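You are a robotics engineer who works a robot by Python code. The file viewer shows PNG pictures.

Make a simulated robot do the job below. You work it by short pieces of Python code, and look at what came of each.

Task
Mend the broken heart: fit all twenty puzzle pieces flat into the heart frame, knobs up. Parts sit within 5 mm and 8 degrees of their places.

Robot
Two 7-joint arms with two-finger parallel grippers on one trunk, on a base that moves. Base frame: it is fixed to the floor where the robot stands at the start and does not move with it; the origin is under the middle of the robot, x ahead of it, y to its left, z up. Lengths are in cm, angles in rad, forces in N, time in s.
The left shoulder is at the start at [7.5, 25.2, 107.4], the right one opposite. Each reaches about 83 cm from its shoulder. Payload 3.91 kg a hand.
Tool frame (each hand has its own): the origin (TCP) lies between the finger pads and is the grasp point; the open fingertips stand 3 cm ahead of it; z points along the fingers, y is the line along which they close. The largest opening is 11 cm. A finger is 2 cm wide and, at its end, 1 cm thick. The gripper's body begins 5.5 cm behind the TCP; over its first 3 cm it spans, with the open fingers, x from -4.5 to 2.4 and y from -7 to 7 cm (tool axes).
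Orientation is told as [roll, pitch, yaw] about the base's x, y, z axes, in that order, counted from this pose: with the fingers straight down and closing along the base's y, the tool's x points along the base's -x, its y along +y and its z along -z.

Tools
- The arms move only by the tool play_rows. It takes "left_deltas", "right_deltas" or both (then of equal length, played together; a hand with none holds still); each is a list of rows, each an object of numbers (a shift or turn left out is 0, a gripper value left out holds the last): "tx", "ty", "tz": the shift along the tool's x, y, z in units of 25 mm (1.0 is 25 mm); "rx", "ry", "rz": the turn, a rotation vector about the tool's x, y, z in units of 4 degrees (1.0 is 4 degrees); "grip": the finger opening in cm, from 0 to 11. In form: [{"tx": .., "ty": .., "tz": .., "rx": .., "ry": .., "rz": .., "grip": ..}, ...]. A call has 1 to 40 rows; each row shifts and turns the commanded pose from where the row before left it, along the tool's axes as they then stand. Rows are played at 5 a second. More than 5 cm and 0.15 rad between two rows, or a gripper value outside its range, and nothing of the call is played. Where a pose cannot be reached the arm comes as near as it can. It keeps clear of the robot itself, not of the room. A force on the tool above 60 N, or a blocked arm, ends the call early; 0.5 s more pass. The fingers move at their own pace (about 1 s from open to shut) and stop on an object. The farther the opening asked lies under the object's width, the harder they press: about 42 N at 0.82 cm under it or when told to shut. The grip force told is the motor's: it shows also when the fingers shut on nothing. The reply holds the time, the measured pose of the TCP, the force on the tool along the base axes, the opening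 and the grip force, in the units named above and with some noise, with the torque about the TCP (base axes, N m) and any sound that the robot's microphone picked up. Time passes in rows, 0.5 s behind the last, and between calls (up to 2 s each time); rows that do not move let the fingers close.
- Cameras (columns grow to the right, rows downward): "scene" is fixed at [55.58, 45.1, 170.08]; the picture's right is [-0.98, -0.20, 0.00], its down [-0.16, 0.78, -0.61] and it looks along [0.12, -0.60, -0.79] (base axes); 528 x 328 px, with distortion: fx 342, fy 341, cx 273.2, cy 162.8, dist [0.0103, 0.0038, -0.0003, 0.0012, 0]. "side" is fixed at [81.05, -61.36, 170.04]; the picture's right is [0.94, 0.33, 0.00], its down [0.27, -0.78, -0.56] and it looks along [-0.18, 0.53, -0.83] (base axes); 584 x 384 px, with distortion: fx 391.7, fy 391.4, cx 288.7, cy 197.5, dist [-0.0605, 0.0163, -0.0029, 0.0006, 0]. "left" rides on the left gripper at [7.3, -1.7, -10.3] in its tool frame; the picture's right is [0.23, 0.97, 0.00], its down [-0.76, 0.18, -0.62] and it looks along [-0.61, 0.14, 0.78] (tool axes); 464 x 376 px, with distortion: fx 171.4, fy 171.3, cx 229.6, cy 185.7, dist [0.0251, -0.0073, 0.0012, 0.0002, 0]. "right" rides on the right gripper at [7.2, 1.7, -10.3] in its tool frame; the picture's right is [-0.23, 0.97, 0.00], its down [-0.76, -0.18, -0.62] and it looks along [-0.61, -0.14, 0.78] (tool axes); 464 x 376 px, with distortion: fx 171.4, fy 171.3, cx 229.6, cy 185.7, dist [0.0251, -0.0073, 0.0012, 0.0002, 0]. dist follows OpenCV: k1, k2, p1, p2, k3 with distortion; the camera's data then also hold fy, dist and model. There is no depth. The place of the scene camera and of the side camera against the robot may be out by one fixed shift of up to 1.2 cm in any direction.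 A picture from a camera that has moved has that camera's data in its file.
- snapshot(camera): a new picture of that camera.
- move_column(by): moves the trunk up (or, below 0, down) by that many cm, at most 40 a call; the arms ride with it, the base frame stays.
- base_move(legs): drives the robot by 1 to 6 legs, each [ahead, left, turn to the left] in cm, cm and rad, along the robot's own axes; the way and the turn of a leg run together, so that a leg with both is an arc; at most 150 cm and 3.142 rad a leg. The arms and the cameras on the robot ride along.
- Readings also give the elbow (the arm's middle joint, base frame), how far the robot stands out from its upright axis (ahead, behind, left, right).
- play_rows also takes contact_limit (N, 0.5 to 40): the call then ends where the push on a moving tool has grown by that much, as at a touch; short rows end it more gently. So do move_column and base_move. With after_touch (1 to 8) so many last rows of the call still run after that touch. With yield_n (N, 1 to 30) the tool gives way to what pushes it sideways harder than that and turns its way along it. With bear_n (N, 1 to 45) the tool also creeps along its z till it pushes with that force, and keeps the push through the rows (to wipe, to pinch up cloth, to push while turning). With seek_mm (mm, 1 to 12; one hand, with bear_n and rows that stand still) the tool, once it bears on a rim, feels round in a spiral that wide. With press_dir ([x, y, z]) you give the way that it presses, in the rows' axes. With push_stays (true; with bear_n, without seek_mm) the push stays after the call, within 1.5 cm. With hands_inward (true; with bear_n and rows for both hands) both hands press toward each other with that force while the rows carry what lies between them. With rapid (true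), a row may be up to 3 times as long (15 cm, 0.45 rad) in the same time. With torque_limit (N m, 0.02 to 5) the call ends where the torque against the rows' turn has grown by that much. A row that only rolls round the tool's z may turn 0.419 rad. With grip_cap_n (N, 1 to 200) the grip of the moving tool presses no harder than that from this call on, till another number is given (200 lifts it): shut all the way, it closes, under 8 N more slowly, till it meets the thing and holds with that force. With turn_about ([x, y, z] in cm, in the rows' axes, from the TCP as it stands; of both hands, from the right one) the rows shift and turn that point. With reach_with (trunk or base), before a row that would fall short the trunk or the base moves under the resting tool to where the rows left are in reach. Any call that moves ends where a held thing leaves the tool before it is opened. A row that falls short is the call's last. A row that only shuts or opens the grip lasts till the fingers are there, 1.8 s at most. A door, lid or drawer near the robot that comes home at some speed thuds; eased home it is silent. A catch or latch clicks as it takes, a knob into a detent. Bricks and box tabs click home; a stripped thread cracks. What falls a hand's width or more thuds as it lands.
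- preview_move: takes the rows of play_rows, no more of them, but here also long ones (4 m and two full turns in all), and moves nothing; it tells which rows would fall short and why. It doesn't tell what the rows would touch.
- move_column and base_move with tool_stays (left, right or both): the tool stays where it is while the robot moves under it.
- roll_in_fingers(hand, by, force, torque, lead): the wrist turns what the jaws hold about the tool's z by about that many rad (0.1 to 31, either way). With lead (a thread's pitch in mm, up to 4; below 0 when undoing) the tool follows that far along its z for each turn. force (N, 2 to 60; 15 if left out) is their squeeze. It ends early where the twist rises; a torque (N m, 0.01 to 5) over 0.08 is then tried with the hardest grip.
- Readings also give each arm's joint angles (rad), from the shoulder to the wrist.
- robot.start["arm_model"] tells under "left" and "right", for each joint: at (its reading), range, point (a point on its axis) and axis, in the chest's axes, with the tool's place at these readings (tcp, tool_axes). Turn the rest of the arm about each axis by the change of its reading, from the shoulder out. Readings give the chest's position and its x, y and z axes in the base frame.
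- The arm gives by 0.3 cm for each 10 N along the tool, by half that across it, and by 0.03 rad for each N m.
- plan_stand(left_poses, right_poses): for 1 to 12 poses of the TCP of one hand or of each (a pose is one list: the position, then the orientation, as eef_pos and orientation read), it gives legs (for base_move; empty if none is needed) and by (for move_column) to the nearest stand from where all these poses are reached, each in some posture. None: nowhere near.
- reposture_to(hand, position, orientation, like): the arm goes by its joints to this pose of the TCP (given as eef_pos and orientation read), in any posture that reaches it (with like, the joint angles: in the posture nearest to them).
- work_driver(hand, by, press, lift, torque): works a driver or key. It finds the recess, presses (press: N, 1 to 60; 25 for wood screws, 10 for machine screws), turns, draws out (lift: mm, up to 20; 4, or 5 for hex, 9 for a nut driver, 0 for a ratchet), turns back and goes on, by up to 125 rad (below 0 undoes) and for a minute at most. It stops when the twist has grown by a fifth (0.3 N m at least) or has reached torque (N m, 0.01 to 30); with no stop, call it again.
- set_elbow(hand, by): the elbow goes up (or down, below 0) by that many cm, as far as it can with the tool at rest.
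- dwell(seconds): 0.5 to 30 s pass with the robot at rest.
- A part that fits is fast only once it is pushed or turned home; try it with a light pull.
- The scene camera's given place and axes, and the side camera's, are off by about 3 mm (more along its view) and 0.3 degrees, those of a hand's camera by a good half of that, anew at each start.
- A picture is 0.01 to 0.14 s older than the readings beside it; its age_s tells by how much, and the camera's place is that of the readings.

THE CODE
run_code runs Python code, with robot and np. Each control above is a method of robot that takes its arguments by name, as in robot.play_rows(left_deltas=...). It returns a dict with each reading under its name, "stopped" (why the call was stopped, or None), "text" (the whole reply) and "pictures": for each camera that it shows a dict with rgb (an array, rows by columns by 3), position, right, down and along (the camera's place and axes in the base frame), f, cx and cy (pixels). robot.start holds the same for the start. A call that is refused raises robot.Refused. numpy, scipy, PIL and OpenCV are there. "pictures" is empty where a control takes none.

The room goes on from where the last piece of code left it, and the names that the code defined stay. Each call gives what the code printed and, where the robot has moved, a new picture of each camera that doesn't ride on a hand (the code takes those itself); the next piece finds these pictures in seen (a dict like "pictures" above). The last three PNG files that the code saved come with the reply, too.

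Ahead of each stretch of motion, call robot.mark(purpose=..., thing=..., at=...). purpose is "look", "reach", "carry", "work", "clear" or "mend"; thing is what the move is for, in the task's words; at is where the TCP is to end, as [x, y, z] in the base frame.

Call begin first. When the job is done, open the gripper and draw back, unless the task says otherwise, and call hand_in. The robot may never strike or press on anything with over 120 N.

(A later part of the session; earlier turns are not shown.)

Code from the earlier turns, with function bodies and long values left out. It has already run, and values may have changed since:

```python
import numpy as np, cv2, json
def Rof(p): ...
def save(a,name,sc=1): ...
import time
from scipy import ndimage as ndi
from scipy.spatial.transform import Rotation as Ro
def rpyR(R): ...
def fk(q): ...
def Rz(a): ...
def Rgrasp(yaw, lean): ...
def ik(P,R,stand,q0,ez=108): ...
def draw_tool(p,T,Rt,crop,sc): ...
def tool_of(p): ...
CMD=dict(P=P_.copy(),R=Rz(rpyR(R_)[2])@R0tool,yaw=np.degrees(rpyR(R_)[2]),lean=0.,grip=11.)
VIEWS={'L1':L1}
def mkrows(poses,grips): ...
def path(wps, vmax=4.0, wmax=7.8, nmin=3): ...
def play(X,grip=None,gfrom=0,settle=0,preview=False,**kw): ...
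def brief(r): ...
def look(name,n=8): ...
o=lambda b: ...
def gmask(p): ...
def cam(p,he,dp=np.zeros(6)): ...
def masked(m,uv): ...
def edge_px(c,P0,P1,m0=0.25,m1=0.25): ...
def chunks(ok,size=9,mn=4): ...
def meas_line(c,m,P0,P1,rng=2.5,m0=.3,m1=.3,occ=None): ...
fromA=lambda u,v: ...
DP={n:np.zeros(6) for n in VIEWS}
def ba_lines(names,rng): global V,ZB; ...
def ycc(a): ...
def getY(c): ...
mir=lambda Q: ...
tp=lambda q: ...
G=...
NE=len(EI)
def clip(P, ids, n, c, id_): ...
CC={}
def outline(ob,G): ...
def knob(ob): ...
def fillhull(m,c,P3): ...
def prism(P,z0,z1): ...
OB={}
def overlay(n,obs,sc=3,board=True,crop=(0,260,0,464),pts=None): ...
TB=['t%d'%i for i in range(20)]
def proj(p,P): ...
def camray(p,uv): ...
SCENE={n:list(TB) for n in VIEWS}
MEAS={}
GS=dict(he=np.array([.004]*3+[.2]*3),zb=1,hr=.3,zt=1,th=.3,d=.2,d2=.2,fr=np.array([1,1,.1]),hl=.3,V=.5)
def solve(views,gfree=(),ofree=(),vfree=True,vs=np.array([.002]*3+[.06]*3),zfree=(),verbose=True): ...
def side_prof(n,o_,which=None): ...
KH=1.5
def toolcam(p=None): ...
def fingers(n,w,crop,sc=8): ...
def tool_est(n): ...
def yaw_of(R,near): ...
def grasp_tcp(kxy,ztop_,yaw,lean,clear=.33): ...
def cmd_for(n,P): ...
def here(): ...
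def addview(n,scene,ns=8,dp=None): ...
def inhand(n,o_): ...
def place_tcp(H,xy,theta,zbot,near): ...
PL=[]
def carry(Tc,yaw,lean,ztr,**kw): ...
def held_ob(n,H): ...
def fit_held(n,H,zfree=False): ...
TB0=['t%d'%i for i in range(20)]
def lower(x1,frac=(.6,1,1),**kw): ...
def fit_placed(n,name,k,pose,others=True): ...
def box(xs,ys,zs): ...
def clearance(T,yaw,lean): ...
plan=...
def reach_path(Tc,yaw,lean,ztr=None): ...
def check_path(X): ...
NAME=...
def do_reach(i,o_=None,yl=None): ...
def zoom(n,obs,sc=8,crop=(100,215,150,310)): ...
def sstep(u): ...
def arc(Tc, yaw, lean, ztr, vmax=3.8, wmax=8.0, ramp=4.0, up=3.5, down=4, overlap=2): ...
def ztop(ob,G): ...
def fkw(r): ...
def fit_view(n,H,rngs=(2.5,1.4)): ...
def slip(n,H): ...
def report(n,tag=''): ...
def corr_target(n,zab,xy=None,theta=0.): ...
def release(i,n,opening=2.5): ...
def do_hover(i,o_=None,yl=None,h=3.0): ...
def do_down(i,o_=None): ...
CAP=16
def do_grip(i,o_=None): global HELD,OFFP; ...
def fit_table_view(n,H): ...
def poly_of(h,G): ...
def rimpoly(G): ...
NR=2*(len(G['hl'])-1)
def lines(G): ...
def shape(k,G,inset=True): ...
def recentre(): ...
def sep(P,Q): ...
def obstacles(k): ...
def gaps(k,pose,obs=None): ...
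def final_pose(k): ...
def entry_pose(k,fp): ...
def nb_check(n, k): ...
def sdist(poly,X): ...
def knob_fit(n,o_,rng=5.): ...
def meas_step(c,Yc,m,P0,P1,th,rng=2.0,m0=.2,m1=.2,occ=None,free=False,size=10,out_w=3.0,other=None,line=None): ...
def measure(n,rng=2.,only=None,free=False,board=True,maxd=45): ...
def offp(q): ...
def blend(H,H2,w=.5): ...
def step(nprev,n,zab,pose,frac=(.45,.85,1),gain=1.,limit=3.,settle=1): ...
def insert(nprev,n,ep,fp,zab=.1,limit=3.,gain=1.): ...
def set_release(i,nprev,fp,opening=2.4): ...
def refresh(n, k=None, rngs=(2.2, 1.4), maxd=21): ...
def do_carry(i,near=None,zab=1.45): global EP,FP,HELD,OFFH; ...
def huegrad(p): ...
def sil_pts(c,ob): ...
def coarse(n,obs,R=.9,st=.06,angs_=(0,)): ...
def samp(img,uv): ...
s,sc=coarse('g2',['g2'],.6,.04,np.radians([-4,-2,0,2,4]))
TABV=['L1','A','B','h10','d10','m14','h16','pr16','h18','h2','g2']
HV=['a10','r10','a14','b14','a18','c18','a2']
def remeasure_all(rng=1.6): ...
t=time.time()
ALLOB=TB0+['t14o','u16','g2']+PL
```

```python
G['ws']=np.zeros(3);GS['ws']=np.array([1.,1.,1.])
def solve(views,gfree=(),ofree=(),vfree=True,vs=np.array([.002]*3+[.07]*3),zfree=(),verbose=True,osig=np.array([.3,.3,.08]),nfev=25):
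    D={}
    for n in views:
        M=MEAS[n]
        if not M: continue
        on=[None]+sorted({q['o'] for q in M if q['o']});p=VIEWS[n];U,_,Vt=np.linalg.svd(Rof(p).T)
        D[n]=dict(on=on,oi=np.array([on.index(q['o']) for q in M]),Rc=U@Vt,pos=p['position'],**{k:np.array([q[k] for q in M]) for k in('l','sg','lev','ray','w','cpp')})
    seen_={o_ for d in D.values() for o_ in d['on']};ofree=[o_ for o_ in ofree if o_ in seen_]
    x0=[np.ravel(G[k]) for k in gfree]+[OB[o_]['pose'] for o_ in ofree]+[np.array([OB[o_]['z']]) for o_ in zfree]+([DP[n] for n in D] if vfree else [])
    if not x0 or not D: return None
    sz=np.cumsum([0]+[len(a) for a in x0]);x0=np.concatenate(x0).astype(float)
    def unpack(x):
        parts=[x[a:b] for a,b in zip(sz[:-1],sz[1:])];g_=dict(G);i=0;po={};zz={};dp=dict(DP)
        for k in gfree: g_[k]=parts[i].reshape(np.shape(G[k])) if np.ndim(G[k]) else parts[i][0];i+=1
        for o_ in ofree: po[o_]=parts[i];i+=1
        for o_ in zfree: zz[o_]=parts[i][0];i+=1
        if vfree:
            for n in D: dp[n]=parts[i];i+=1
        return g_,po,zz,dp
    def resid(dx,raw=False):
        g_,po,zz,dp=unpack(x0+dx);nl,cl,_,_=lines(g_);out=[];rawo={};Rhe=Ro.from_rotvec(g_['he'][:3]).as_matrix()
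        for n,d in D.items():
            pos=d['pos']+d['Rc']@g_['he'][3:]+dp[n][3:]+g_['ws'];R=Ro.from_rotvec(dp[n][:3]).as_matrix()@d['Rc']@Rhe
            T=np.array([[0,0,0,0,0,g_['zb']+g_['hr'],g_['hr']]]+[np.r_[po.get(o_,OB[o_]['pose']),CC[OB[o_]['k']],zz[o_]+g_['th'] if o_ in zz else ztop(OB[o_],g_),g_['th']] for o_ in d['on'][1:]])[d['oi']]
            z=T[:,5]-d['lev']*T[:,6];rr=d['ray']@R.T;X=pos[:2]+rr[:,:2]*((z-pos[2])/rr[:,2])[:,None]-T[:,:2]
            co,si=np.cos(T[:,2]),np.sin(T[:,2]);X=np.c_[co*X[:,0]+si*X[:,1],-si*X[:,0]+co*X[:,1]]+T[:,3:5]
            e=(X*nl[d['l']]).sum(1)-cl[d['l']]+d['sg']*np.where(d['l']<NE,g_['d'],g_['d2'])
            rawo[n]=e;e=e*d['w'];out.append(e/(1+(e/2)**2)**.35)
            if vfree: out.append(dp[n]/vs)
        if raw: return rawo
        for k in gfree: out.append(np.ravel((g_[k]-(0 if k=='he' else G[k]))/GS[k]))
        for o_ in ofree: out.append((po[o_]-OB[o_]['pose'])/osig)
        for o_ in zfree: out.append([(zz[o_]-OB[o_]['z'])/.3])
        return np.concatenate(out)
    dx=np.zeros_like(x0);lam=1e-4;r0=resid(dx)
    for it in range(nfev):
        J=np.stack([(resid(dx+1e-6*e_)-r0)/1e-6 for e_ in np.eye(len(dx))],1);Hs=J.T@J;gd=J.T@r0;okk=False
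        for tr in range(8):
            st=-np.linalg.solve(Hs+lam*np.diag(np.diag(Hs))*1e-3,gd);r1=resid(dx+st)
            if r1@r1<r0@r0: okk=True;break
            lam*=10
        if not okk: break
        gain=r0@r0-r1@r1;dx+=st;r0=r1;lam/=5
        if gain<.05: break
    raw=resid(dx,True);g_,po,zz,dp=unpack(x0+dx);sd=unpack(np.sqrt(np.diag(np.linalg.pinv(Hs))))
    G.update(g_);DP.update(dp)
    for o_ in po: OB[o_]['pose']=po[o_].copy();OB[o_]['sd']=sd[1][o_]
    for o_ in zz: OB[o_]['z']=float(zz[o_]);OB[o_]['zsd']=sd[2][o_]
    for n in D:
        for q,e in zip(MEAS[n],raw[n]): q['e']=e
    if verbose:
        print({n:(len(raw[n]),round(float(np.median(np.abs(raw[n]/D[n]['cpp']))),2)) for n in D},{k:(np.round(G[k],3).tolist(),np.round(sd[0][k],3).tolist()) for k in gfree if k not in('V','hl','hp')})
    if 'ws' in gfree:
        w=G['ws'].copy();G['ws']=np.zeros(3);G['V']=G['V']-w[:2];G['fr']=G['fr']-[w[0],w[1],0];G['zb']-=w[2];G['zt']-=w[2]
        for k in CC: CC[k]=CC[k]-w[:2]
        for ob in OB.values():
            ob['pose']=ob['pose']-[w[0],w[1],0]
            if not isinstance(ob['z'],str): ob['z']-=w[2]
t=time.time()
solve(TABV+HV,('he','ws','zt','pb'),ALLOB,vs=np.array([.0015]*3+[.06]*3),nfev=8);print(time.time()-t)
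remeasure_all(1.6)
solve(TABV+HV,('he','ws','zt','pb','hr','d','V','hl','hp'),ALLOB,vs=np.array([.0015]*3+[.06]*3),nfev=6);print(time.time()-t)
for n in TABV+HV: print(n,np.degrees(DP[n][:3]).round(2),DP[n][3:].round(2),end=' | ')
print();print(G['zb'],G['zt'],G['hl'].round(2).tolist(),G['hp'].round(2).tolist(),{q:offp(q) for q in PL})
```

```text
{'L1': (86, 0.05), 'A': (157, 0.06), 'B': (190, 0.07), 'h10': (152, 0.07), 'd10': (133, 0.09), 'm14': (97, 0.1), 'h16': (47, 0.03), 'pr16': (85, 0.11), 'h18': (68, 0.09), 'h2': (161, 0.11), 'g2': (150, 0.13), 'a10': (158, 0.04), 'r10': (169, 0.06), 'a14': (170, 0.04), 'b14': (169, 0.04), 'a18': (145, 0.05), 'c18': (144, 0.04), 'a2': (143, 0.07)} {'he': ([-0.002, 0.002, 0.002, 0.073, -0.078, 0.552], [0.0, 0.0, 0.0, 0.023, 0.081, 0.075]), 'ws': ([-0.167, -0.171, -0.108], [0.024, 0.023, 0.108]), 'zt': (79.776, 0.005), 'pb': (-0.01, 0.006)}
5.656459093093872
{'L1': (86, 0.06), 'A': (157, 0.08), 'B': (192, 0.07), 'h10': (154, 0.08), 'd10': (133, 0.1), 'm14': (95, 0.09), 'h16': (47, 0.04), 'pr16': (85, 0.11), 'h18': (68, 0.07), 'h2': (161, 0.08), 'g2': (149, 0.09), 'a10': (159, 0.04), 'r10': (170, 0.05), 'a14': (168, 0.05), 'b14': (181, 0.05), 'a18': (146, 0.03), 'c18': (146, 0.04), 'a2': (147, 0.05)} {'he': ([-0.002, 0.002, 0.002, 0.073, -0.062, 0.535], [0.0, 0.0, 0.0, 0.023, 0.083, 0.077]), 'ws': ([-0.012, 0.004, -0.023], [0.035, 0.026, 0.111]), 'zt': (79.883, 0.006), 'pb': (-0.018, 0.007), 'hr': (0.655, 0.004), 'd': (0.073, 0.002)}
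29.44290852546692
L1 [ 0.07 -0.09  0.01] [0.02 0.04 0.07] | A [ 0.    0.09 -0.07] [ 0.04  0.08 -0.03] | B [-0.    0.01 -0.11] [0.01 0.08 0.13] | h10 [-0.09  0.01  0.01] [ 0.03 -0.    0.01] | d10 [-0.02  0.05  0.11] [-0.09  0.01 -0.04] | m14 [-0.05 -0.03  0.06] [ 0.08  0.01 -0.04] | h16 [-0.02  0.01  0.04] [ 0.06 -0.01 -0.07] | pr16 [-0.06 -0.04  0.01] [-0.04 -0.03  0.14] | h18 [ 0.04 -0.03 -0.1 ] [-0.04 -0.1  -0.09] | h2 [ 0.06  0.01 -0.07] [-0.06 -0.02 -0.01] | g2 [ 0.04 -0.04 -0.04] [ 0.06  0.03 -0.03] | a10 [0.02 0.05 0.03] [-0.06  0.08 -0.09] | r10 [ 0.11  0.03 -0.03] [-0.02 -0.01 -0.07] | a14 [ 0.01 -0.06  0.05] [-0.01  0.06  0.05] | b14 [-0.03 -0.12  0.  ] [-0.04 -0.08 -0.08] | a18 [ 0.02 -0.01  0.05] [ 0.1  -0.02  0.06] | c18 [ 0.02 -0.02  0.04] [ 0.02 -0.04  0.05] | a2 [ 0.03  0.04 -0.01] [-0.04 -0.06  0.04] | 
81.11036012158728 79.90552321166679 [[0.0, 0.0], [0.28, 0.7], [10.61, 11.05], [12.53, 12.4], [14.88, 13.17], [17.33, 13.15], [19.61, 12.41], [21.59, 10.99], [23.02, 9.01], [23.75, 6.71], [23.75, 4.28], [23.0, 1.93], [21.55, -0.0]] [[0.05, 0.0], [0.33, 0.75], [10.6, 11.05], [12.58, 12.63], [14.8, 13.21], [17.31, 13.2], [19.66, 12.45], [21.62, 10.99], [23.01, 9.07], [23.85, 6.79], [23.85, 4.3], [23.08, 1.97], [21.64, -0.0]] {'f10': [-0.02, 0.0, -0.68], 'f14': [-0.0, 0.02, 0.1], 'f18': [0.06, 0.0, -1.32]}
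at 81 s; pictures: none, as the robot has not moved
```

```python
G['th']=.86;G['zt']+=.01;G['pb']=-.005;recentre()
for n in ('g10','g14','g16','g18','g2'):
    for rng in (3,1.5): measure(n,rng,board=(n=='g2'),only=[q for q in SCENE[n]],maxd=28);solve([n],ofree=[n],verbose=False)
    P,R=tool_est(n);print(n,'knob in tool',(R.T@(np.r_[knob(OB[n]),G['zt']+G['th']+1.1]-P)).round(2),'tool z above top',(P[2]-G['zt']-G['th']).round(2),'tool-cmd',(P-VIEWS[n]['cmd']['P']).round(2),np.round([q['e'] for q in MEAS[n] if q['o']==n],2))
HELD=inhand('g2','g2');fit_view('a2',HELD);refresh('a2');OB['a2']=held_ob('a2',HELD);s,H2,e=slip('a2',HELD);print('slip',s.round(3),np.round(e,2));report('a2')
save(zoom('g2',['g2']),'a.png');save(zoom('a2',['a2']+PL,7,(70,220,130,330)),'b.png');save(fingers('B',3.56,(125,215,165,295),8),'c.png')
```

```text
g10 knob in tool [-0.23  0.02  2.57] tool z above top 3.67 tool-cmd [ 0.17 -0.07 -0.03] [-0.02  0.    0.03 -0.01  0.01  0.01 -0.   -0.    0.    0.01]
g14 knob in tool [-0.39  0.02  2.69] tool z above top 3.78 tool-cmd [ 0.24 -0.02  0.01] [ 0.01 -0.01  0.01 -0.   -0.    0.   -0.  ]
g16 knob in tool [-0.31  0.04  3.23] tool z above top 3.98 tool-cmd [ 0.17 -0.12 -0.02] [ 0.02 -0.01 -0.    0.01 -0.   -0.    0.07]
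g18 knob in tool [-0.24  0.02  2.66] tool z above top 3.66 tool-cmd [ 0.07 -0.04 -0.11] [ 0.01 -0.01 -0.03  0.    0.   -0.01  0.02]
g2 knob in tool [ 0.22 -0.    2.64] tool z above top 3.72 tool-cmd [-0.06  0.08  0.03] [ 0.03 -0.01 -0.02  0.01  0.03  0.01 -0.01 -0.   -0.   -0.01  0.05 -0.01]
  placed {'f10': [-0.02, 0.01, -0.75], 'f14': [-0.01, 0.02, 0.15], 'f18': [0.06, 0.0, -1.33]} changed {}
slip [-0.05   0.025 -0.001] [-0.    0.01 -0.   -0.01  0.01  0.    0.   -0.    0.  ]
a2  off place [-0.828 -0.229] -0.27 above floor 1.78 tool-cmd [ 0.01 -0.01  0.12] DP [-0.05 -0.06  0.04] obs 144
at 81 s; pictures: a.png, b.png, c.png
```

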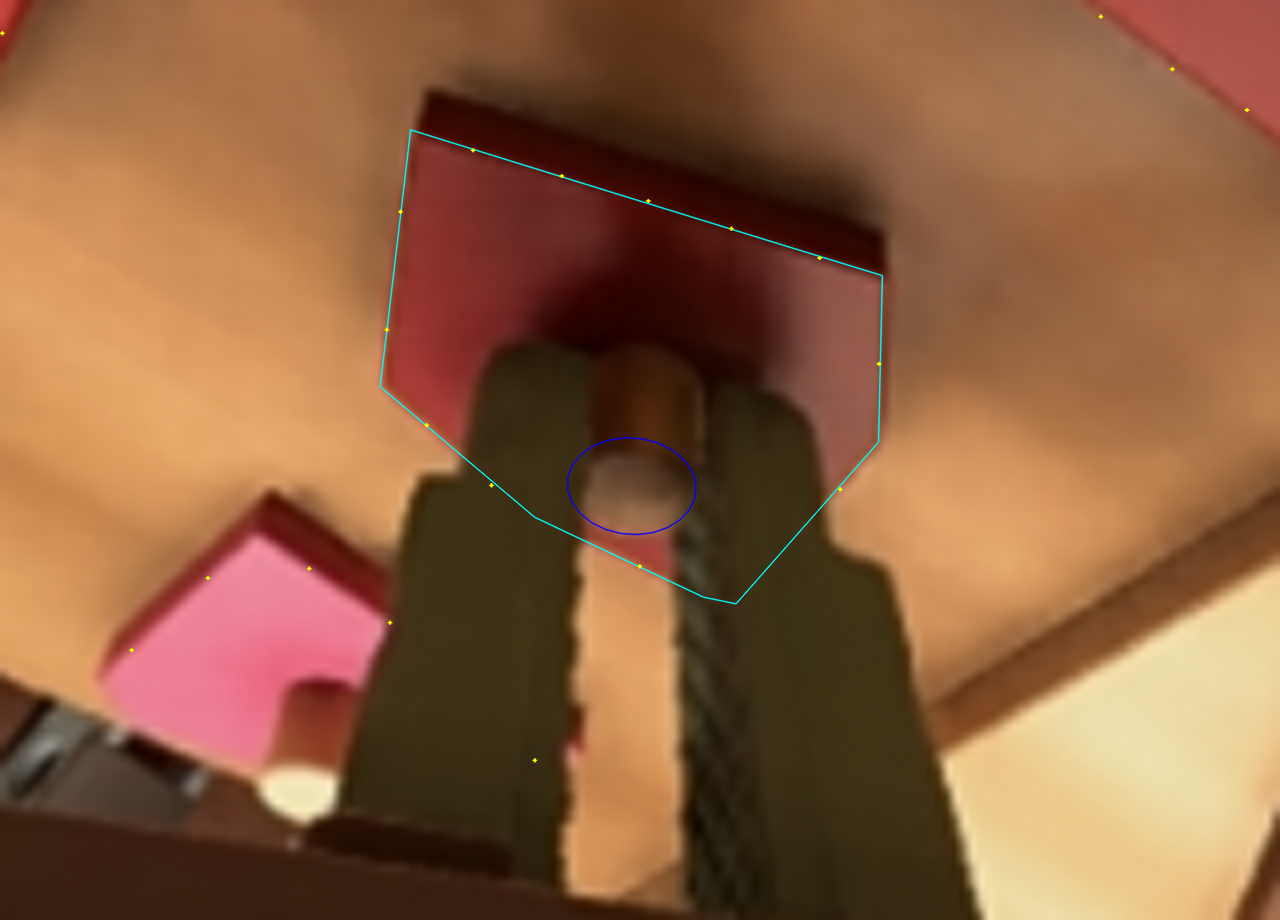

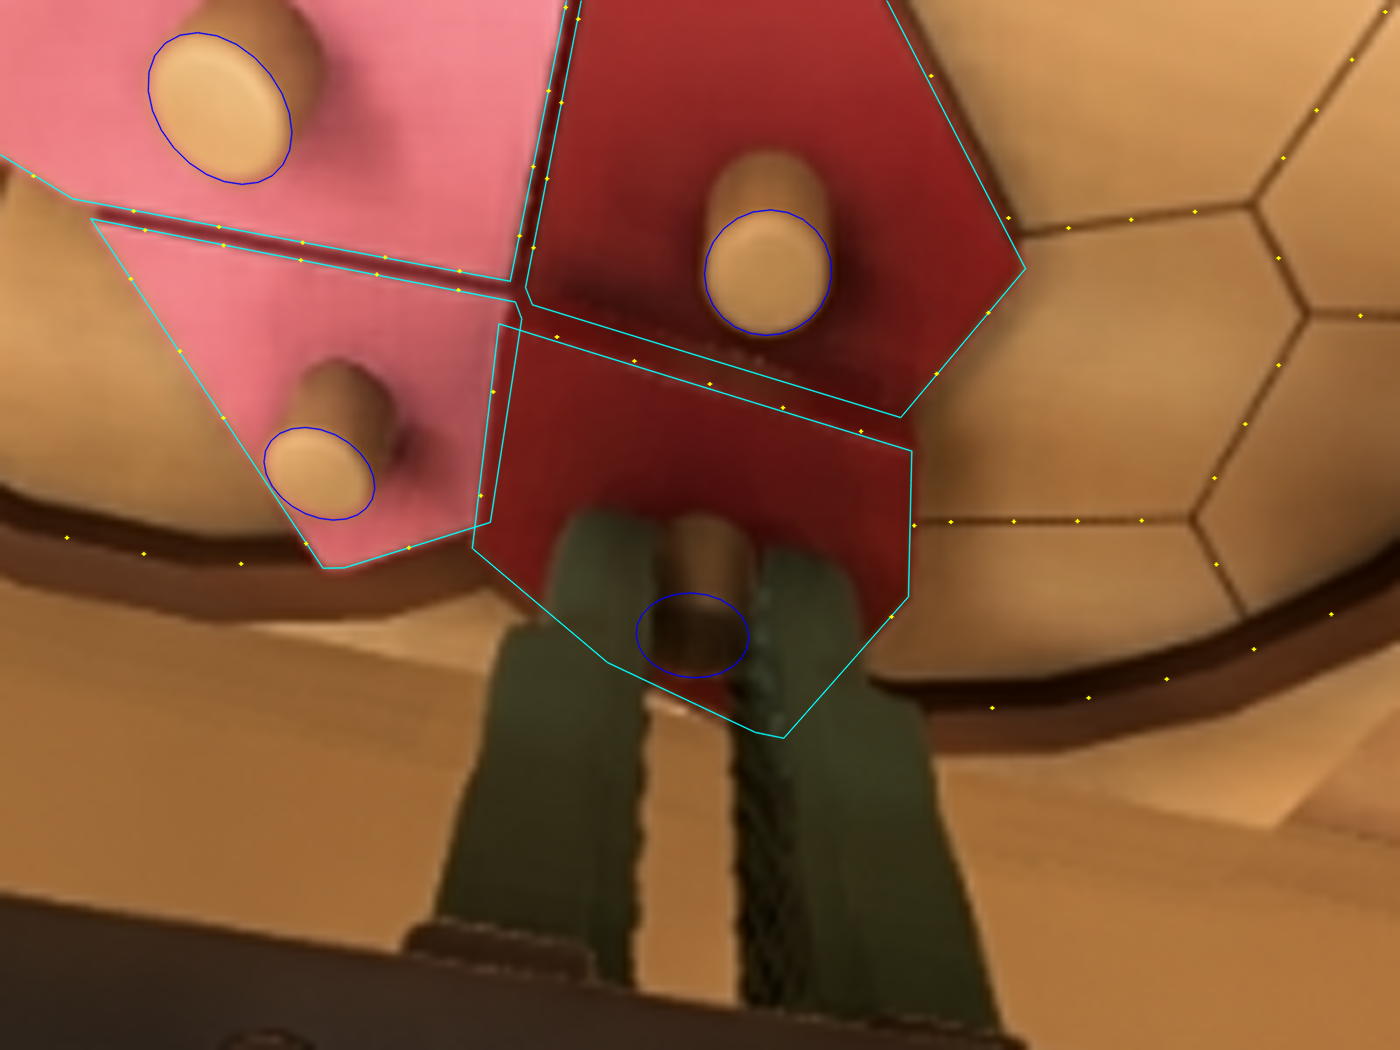

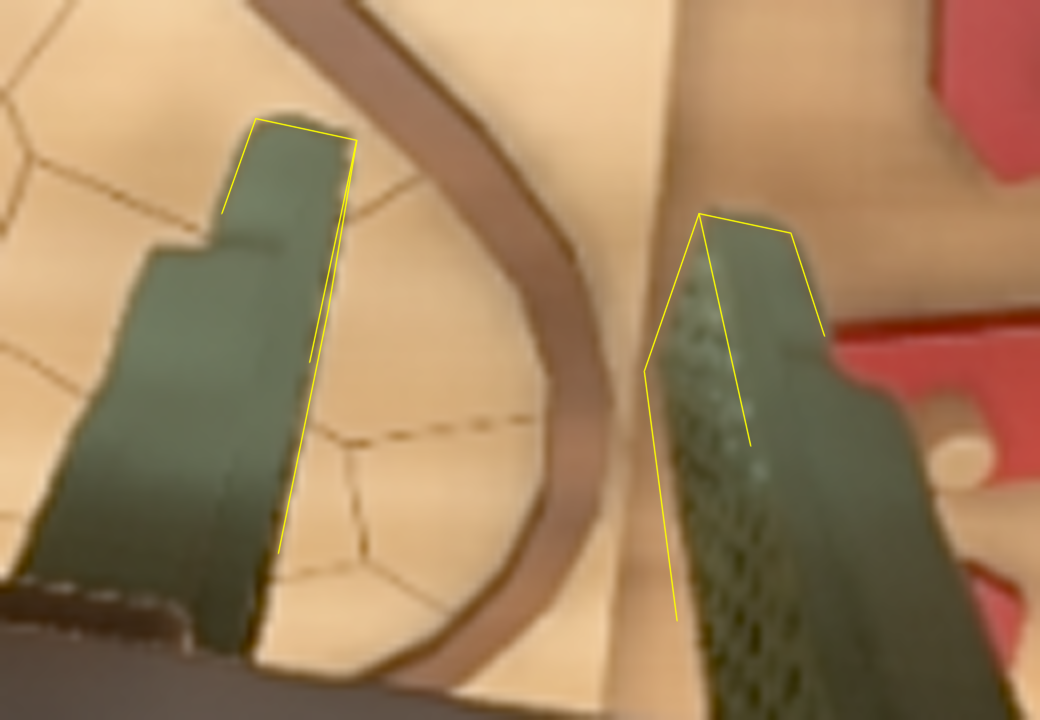

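```python
GX,GY=0.,.01;OFFP=np.array([.1,-.03,-.03]);OFFH=np.array([.03,-.02,.06])
def grasp_tcp(kxy,ztop_,yaw,lean,clear=.36):
    R=Rgrasp(yaw,lean);l=np.radians(abs(lean));tipz=ztop_+clear+np.sin(l)*1.0;back=(ztop_+KH-tipz)/2/np.cos(l)
    return np.r_[kxy,(ztop_+KH+tipz)/2]-R@np.array([GX,GY,3.0-back])
def obstacles(k):
    obs={q:outline(OB[q],G)[0] for q in PL if OB[q]['k']!=k and np.linalg.norm(CC[OB[q]['k']]-CC[k])<9}
    nl,cl,A_,B_=lines(G)
    for j in range(NR):
        l=NE+NR+j;sh=-(G['d2']-.075)*nl[l];a,b=A_[l]+sh,B_[l]+sh;t=np.clip((CC[k]-a)@(b-a)/((b-a)@(b-a)),0,1)
        if np.linalg.norm(a+t*(b-a)-CC[k])<5: obs['rim%d'%j]=np.array([a,b,b+.5*nl[l],a+.5*nl[l]])
    return obs
HELD=blend(HELD,H2,.4);OB['a2']=held_ob('a2',HELD)
FP=final_pose(4);EP,t=entry_pose(4,FP);print((FP[:2]-CC[4]).round(2),np.degrees(FP[2]).round(1),(EP[:2]-CC[4]).round(2),t,gaps(4,EP))
r,gmin=step('a2','b2',1.02,EP,frac=(.25,.6,.9,1));s,H2,e=slip('b2',HELD);print('slip',s.round(3),np.round(e,2))
save(zoom('b2',['b2']+PL,7,(70,220,130,330)),'b.png')
```

```text
[-0.  0.] -0.1 [-0.04  0.  ] 0.10463810166778842 {'f10': 0.342, 'f14': 0.105, 'f18': 0.111, 'rim9': 0.114, 'rim10': 0.111, 'rim11': 0.11, 'rim12': 0.149}
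b2 tool [ 96.13 -36.19  86.58] err [-0.034  0.059 -0.009] rot err deg [-0.11 -0.04 -0.28]
b2 F [0.5, -0.7, -1.0] off place [-0.07   0.031] -0.31 above floor 0.90 tool-cmd [-0.02  0.02  0.  ] DP [ 0.   -0.03 -0.  ] obs 129
   aim error [-0.027  0.029] gaps {'f10': 0.355, 'f14': 0.068, 'f18': 0.148, 'rim9': 0.134, 'rim10': 0.138, 'rim11': 0.147, 'rim12': 0.194}
slip [-0.006  0.018 -0.003] [-0.02  0.01  0.   -0.02  0.02  0.01 -0.01  0.  ]
at 82 s; pictures: scene, side, b.png
```

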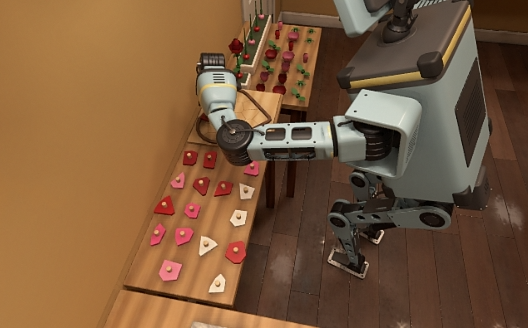

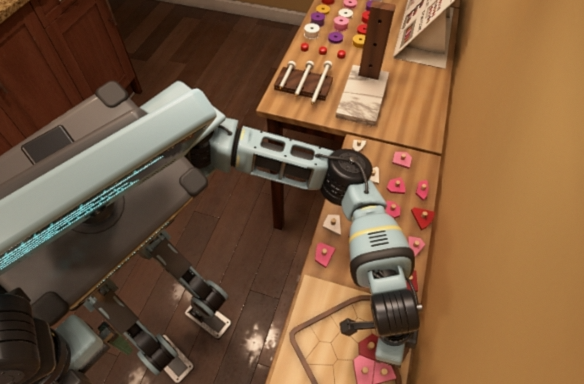

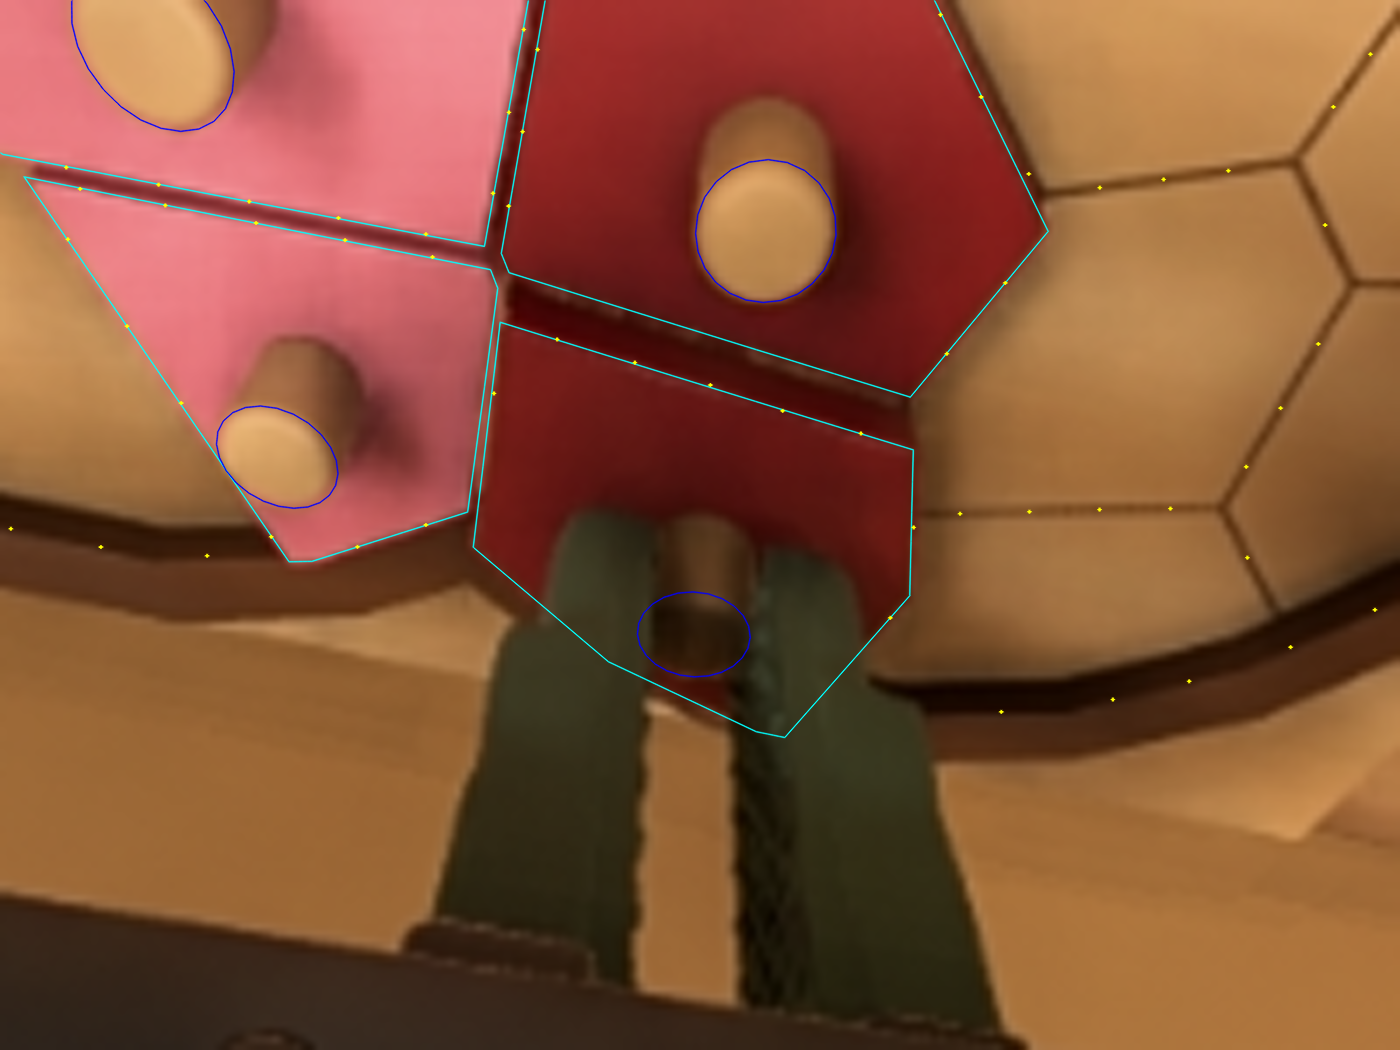

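```python
def do_hover(i,o_=None,yl=None,h=3.0):
    o_=o_ or 't%d'%i;y,l=yl or plan[i];T=grasp_tcp(knob(OB[o_]),G['zt']+G['th'],y,l)
    X=arc(T-OFFP+[0,0,h],y,l,max(CMD['P'][2]+3.9,T[2]+4.6),down=4,overlap=3)
    cl=check_path(X);pv=play(X,preview=True)['text'];print('reach',i,'rows',len(X),'clear',cl,pv)
    assert cl.min()>1.2 and 'every row is in reach' in pv
    robot.mark(purpose='reach',thing=NAME[i]+' puzzle piece',at=[float(v) for v in T])
    r=play(X,grip=3.0,gfrom=3,settle=1);brief(r);assert r['stopped'] is None
    n='h'+o_[1:]+('u' if o_[0]=='u' else '');addview(n,TB+PL,6);p0=OB[o_]['pose'].copy()
    s,sc=coarse(n,[o_]+[q for q in TB if q!=o_],.6,.05);DP[n][3:5]-=s[:2]
    s2,sc2=coarse(n,[o_],.6,.05,np.radians([-4,-2,0,2,4]));print('coarse',s.round(2),s2.round(2),round(sc2,3))
    if np.abs(s2[:2]).max()>.16: OB[o_]['pose']=OB[o_]['pose']+s2
    near=[q for q in TB if np.linalg.norm(OB[q]['pose'][:2]-p0[:2])<13 and OB[q].get('sd',np.ones(3))[2]>.012 and q!=o_]
    for rng in (2.5,1.4): measure(n,rng,board=p0[1]<-5,only=TB,maxd=28);solve([n],ofree=[o_]+near,verbose=False)
    e=[q['e'] for q in MEAS[n] if q['o']==o_]
    print(n,'obs',len(MEAS[n]),'DP',DP[n][3:].round(2),'tool-cmd',(tool_est(n)[0]-CMD['P']).round(2),'piece moved',(OB[o_]['pose']-p0).round(3),'res',np.round(e,2).tolist())
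    assert len(e)>=7 and np.median(np.abs(e))<.04 and np.abs(DP[n][3:]).max()<.35
def do_down(i,o_=None):
    o_=o_ or 't%d'%i;n='h'+o_[1:]+('u' if o_[0]=='u' else '');T=grasp_tcp(knob(OB[o_]),G['zt']+G['th'],CMD['yaw'],CMD['lean']);Tc=cmd_for(n,T);x0=here()[0];x1=np.r_[Tc,x0[3:]]
    X=np.array([np.r_[(x0+(x1-x0)*a)[:2],x0[2]+(x1[2]-x0[2])*b,x0[3:]] for a,b in ((.6,.12),(1,.4),(1,.7),(1,.92),(1,1))])
    r=play(X);assert r['stopped'] is None;print('down F',r['left_contact_force']);assert r['left_contact_force'][2]<3
def do_grip(i,o_=None):
    global HELD,OFFP
    o_=o_ or 't%d'%i;r=play(here(),grip=0.0,grip_cap_n=CAP);print('grip',r['left_grip_width'],r['left_grasp_force'],r['left_contact_force'])
    assert .9<r['left_grip_width']<1.45
    n='g'+o_[1:]+('u' if o_[0]=='u' else '');OB[n]=dict(k=OB[o_]['k'],pose=OB[o_]['pose'].copy(),z='t');TB.remove(o_);addview(n,TB+PL+[n],10)
    s,sc=coarse(n,[n]+TB,.5,.05);DP[n][3:5]-=s[:2];bd=OB[n]['pose'][1]<-5
    for rng in (2.5,1.8,1.3): measure(n,rng,board=bd,only=TB+[n],maxd=28);solve([n],ofree=[n],verbose=False)
    HELD=inhand(n,n);P,R=tool_est(n);off=P-CMD['P'];OFFP=.5*OFFP+.5*off;kk=R.T@(np.r_[knob(OB[n]),G['zt']+G['th']+1]-P);e=[q['e'] for q in MEAS[n] if q['o']==n];mv=OB[n]['pose']-OB[o_]['pose']
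    print(n,'obs',len(MEAS[n]),'DP',np.degrees(DP[n][:3]).round(2),DP[n][3:].round(2),'tool-cmd',off.round(2),'knob in tool',kk.round(2),'moved',mv.round(3),'sd',OB[n]['sd'].round(3),'res',np.round(e,2).tolist())
    assert abs(kk[1]-GY)<.12 and np.abs(mv[:2]).max()<.25 and len(e)>=6
    return n
r=insert('b2','c2',EP,FP)
assert r['stopped'] is None
set_release(2,'c2',FP)
plan[16]=(-109,15)
do_hover(16,'u16');do_down(16,'u16');n=do_grip(16,'u16');save(zoom(n,[n]),'a.png')
ok=do_carry(16);save(zoom('a16',['a16']+PL,7,(70,220,130,330)),'b.png')
```

```text
c2 tool [ 96.22 -36.34  85.69] err [-0.011 -0.056 -0.103] rot err deg [-0.11 -0.07 -0.06]
c2 F [0.1, 1.2, 0.0] off place [-0.01 -0.05] 0.18 above floor 0.07 tool-cmd [-0.03 -0.03 -0.03] DP [-0.02  0.01  0.06] obs 139
   aim error [-0.007 -0.051] gaps {'f10': 0.385, 'f14': 0.152, 'f18': 0.047, 'rim9': 0.091, 'rim10': 0.07, 'rim11': 0.049, 'rim12': 0.083}
e2 tool [ 96.25 -36.25  85.77] err [ 0.005 -0.022  0.049] rot err deg [-0.13 -0.05 -0.19]
e2 F [-0.3, 0.0, 0.2] off place [-0.018  0.094] -0.29 above floor 0.09 tool-cmd [-0.04  0.06  0.05] DP [-0.05  0.08 -0.  ] obs 121
r2 tool [ 96.25 -36.29  85.77] err [ 0.004 -0.066  0.047] rot err deg [-0.13 -0.04 -0.21]
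reach 16 rows 22 clear [ 3.6 17.7] every row is in reach
t 90.2 stop None pos [82.67, 11.1, 87.25] ori [0.0, -0.262, -1.904] F [0.6, 0.4, 0.0] M [-0.02, 0.01, -0.04] w 2.97 0.1 q [1.688, 1.735, -1.265, 1.55, 1.902, -1.497, -1.772] el [53.62, 17.78, 108.96]
h16u tool [82.55 11.18 87.31] err [-0.088 -0.052 -0.009] rot err deg [-0.1   0.05 -0.09]
coarse [ 0.  -0.1  0. ] [-0.05 -0.05  0.  ] 0.036
h16u obs 75 DP [-0.04  0.02 -0.04] tool-cmd [-0.12 -0.03 -0.06] piece moved [-0.012 -0.004  0.003] res [-0.11, -0.05, -0.01, -0.0, 0.02, 0.0, 0.0, 0.0, 0.0, 0.04, -0.01, -0.01]
down F [-0.1, -0.3, 0.6]
grip 1.18 14.3 [0.0, -0.5, 0.3]
g16u tool [82.79 11.27 84.3 ] err [-0.066  0.048 -0.052] rot err deg [-0.04  0.01 -0.15]
g16u obs 90 DP [-0.08 -0.04 -0.01] [-0.01 -0.04 -0.04] tool-cmd [-0.07 -0.   -0.07] knob in tool [-0.    0.02  2.59] moved [0.06  0.003 0.002] sd [0.011 0.013 0.005] res [-0.02, -0.0, 0.02, 0.01, -0.02, -0.01, 0.01]
carry 16 rows 25 yaw 0 clear [3.5 9.5] every row is in reach
t 98.6 stop None pos [96.77, -44.66, 86.77] ori [-0.005, -0.267, -0.01] F [-0.4, 0.1, -0.4] M [-0.01, -0.01, -0.03] w 1.18 13.6 q [1.948, 0.335, -1.349, 1.204, 1.117, -1.557, 1.162] el [77.38, -17.16, 102.65]
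a16 tool [ 96.74 -44.53  86.84] err [-0.011 -0.013 -0.019] rot err deg [-0.27 -0.37 -0.36]
  placed {'f10': [-0.02, -0.01, -0.47], 'f14': [-0.0, 0.02, -0.03], 'f18': [0.06, 0.0, -1.21], 'f2': [0.01, 0.08, -0.33]} changed {}
slip [ 0.043 -0.005] -0.44 [-0.01, -0.0, 0.01, -0.01, 0.03, 0.02]
a16  off place [-0.178 -0.148] -0.99 above floor 1.34 tool-cmd [-0.08 -0.06 -0.05] DP [-0.07 -0.06 -0.02] obs 142
final [-0.   -0.02] -0.4 entry [-0.08 -0.1 ] room 0.12 {'f10': 0.124, 'f18': 0.133, 'rim13': 0.167, 'rim14': 0.15, 'rim15': 0.124}
at 99 s; pictures: scene, side, a.png, b.png
```

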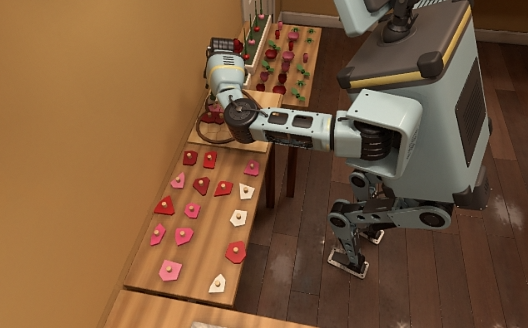

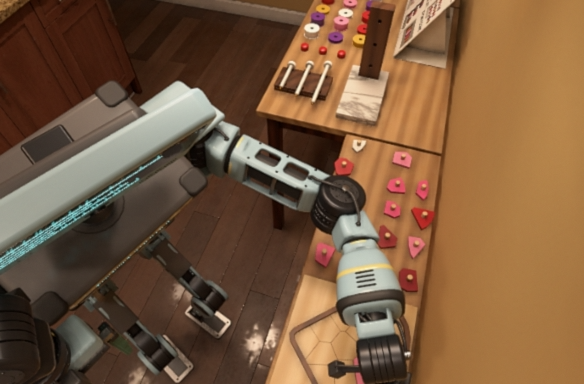

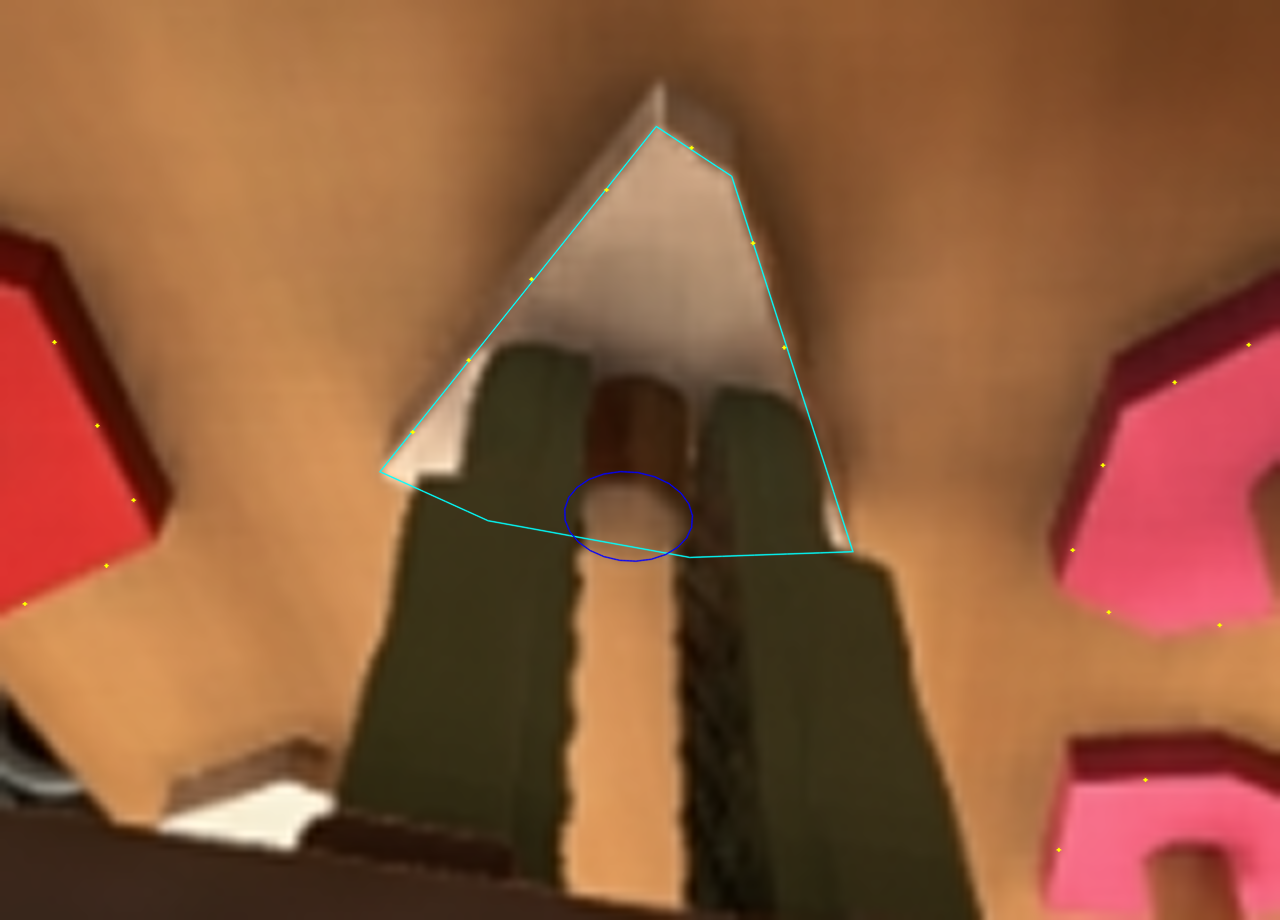

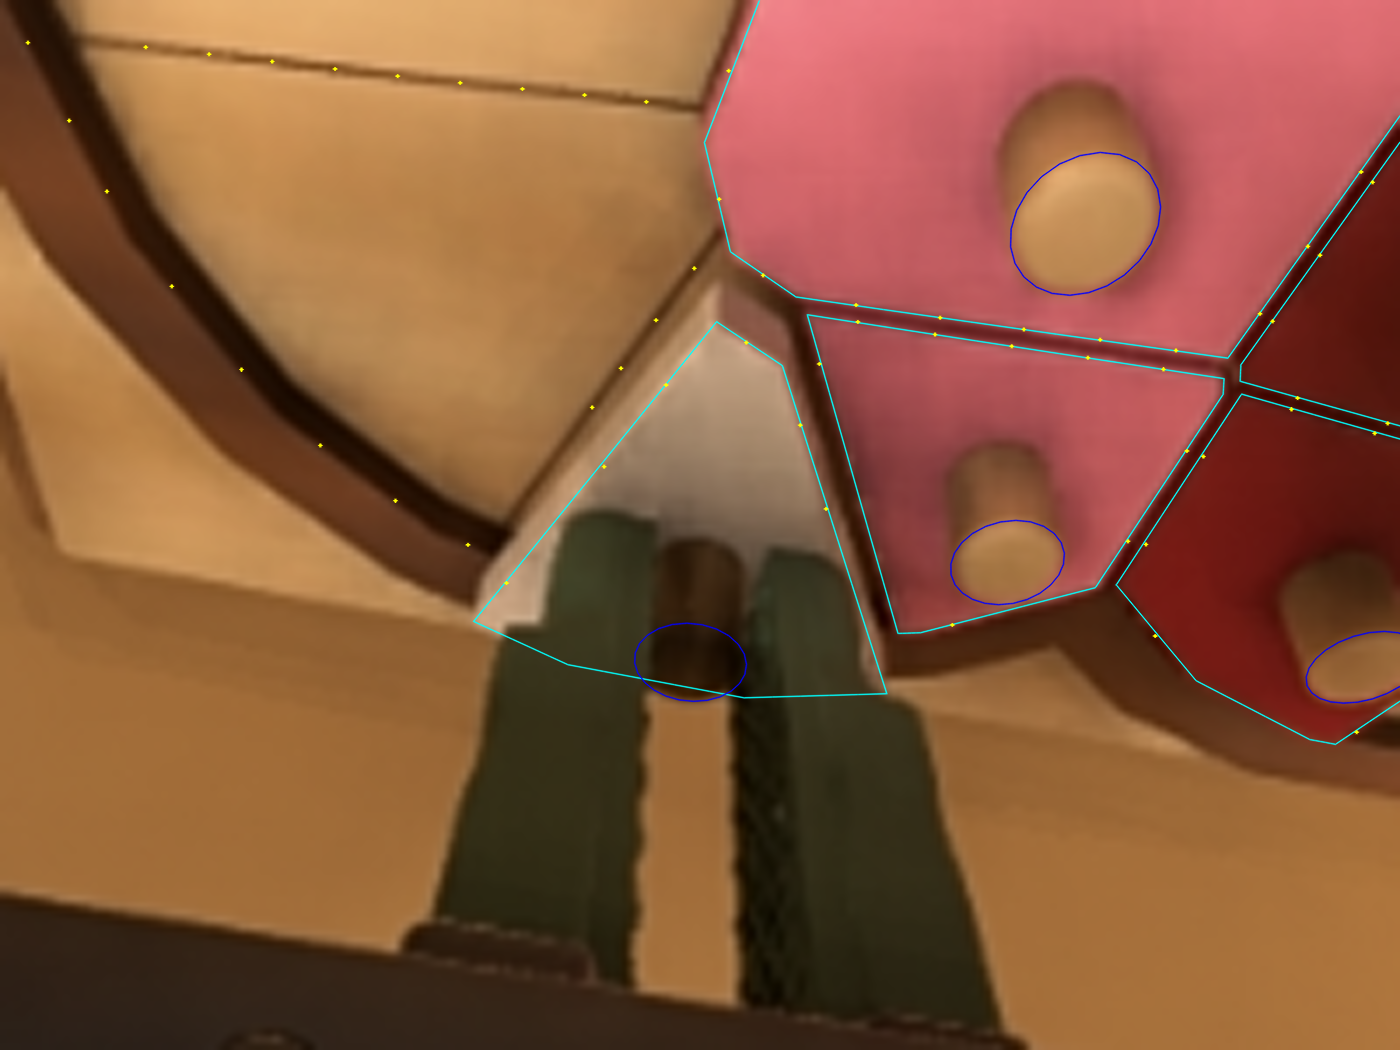

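```python
def set_release(i,nprev,fp,opening=2.4):
    k=HELD['k'];x1=corr_target(nprev,-.02,fp[:2],fp[2]);x0=here()[0];err=np.linalg.norm(x1[:2]-x0[:2])
    if err<.075: x1[:2]=x0[:2];X=lower(x1,(1,))
    else: x1[:2]=x0[:2]+.7*(x1[:2]-x0[:2]);X=lower(x1,(.45,.85,1))
    r=play(X,contact_limit=5)
    n='e%d'%i;addview(n,[],5);fit_view(n,HELD,(2.5,1.5));report(n,'F %s'%r['left_contact_force']);pose=OB[n]['pose'].copy()
    if r['stopped']: print(r['stopped']);resync(n)
    assert OB[n]['z']-G['zb']-G['pb']<.16
    robot.mark(purpose='clear',thing=NAME[i]+' puzzle piece',at=[float(v) for v in tool_est(n)[0]+[0,0,4]])
    r=play(here(),grip=opening);q='f%d'%i;OB[q]=dict(k=k,pose=pose,z='b');PL.append(q)
    addview('r%d'%i,TB+PL,5,dp=DP[n])
def resync(n):
    CMD['P']=tool_est(n)[0]-OFFH;VIEWS[n]['cmd']=dict(CMD)
def place(i,need=.045):
    n='a%d'%i;k=HELD['k']
    for j in range(3):
        m='b%d_%d'%(i,j);r,gmin=step(n,m,1.03,EP,gain=1. if j==0 else .7);n=m
        if r['stopped']: resync(n);raise RuntimeError('touch')
        if gmin>=need: break
    else: raise RuntimeError('not lined up')
    r=insert(n,'c%d'%i,EP,FP,gain=.5)
    if r['stopped']: resync('c%d'%i);raise RuntimeError('touch')
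    set_release(i,'c%d'%i,FP)
place(16)
save(overlay('r16',PL,5,False,(40,230,110,370)),'a.png')
```

```text
b16_0 tool [ 96.81 -44.53  86.56] err [-0.039 -0.059  0.018] rot err deg [ 0.31 -0.17 -0.48]
b16_0 F [0.5, -0.5, 0.1] off place [-0.089 -0.091] -0.47 above floor 1.06 tool-cmd [-0.09 -0.06 -0.02] DP [-0.05 -0.01 -0.04] obs 134
   aim error [-0.008  0.007] gaps {'f10': 0.112, 'f18': 0.125, 'rim13': 0.17, 'rim14': 0.157, 'rim15': 0.134}
c16 tool [ 96.78 -44.32  85.58] err [-0.158  0.079 -0.01 ] rot err deg [0.09 0.29 0.01]
c16 F [0.4, 0.0, 0.3] off place [-0.019  0.011] -0.02 above floor 0.14 tool-cmd [-0.11 -0.03  0.02] DP [ 0.04 -0.12  0.02] obs 132
   aim error [-0.019  0.029] gaps {'f10': 0.148, 'f18': 0.052, 'rim12': 0.425, 'rim13': 0.089, 'rim14': 0.093, 'rim15': 0.097}
e16 tool [ 96.75 -44.45  85.49] err [-0.19  -0.045  0.062] rot err deg [ 0.09  0.35 -0.08]
e16 F [0.7, -0.2, 1.8] off place [-0.03   0.018] -0.54 above floor 0.02 tool-cmd [-0.12 -0.02  0.06] DP [ 0.05  0.02 -0.03] obs 134
r16 tool [ 96.91 -44.26  85.22] err [-0.03   0.14  -0.206] rot err deg [ 0.09  0.27 -0.11]
at 102 s; pictures: scene, side, a.png
```

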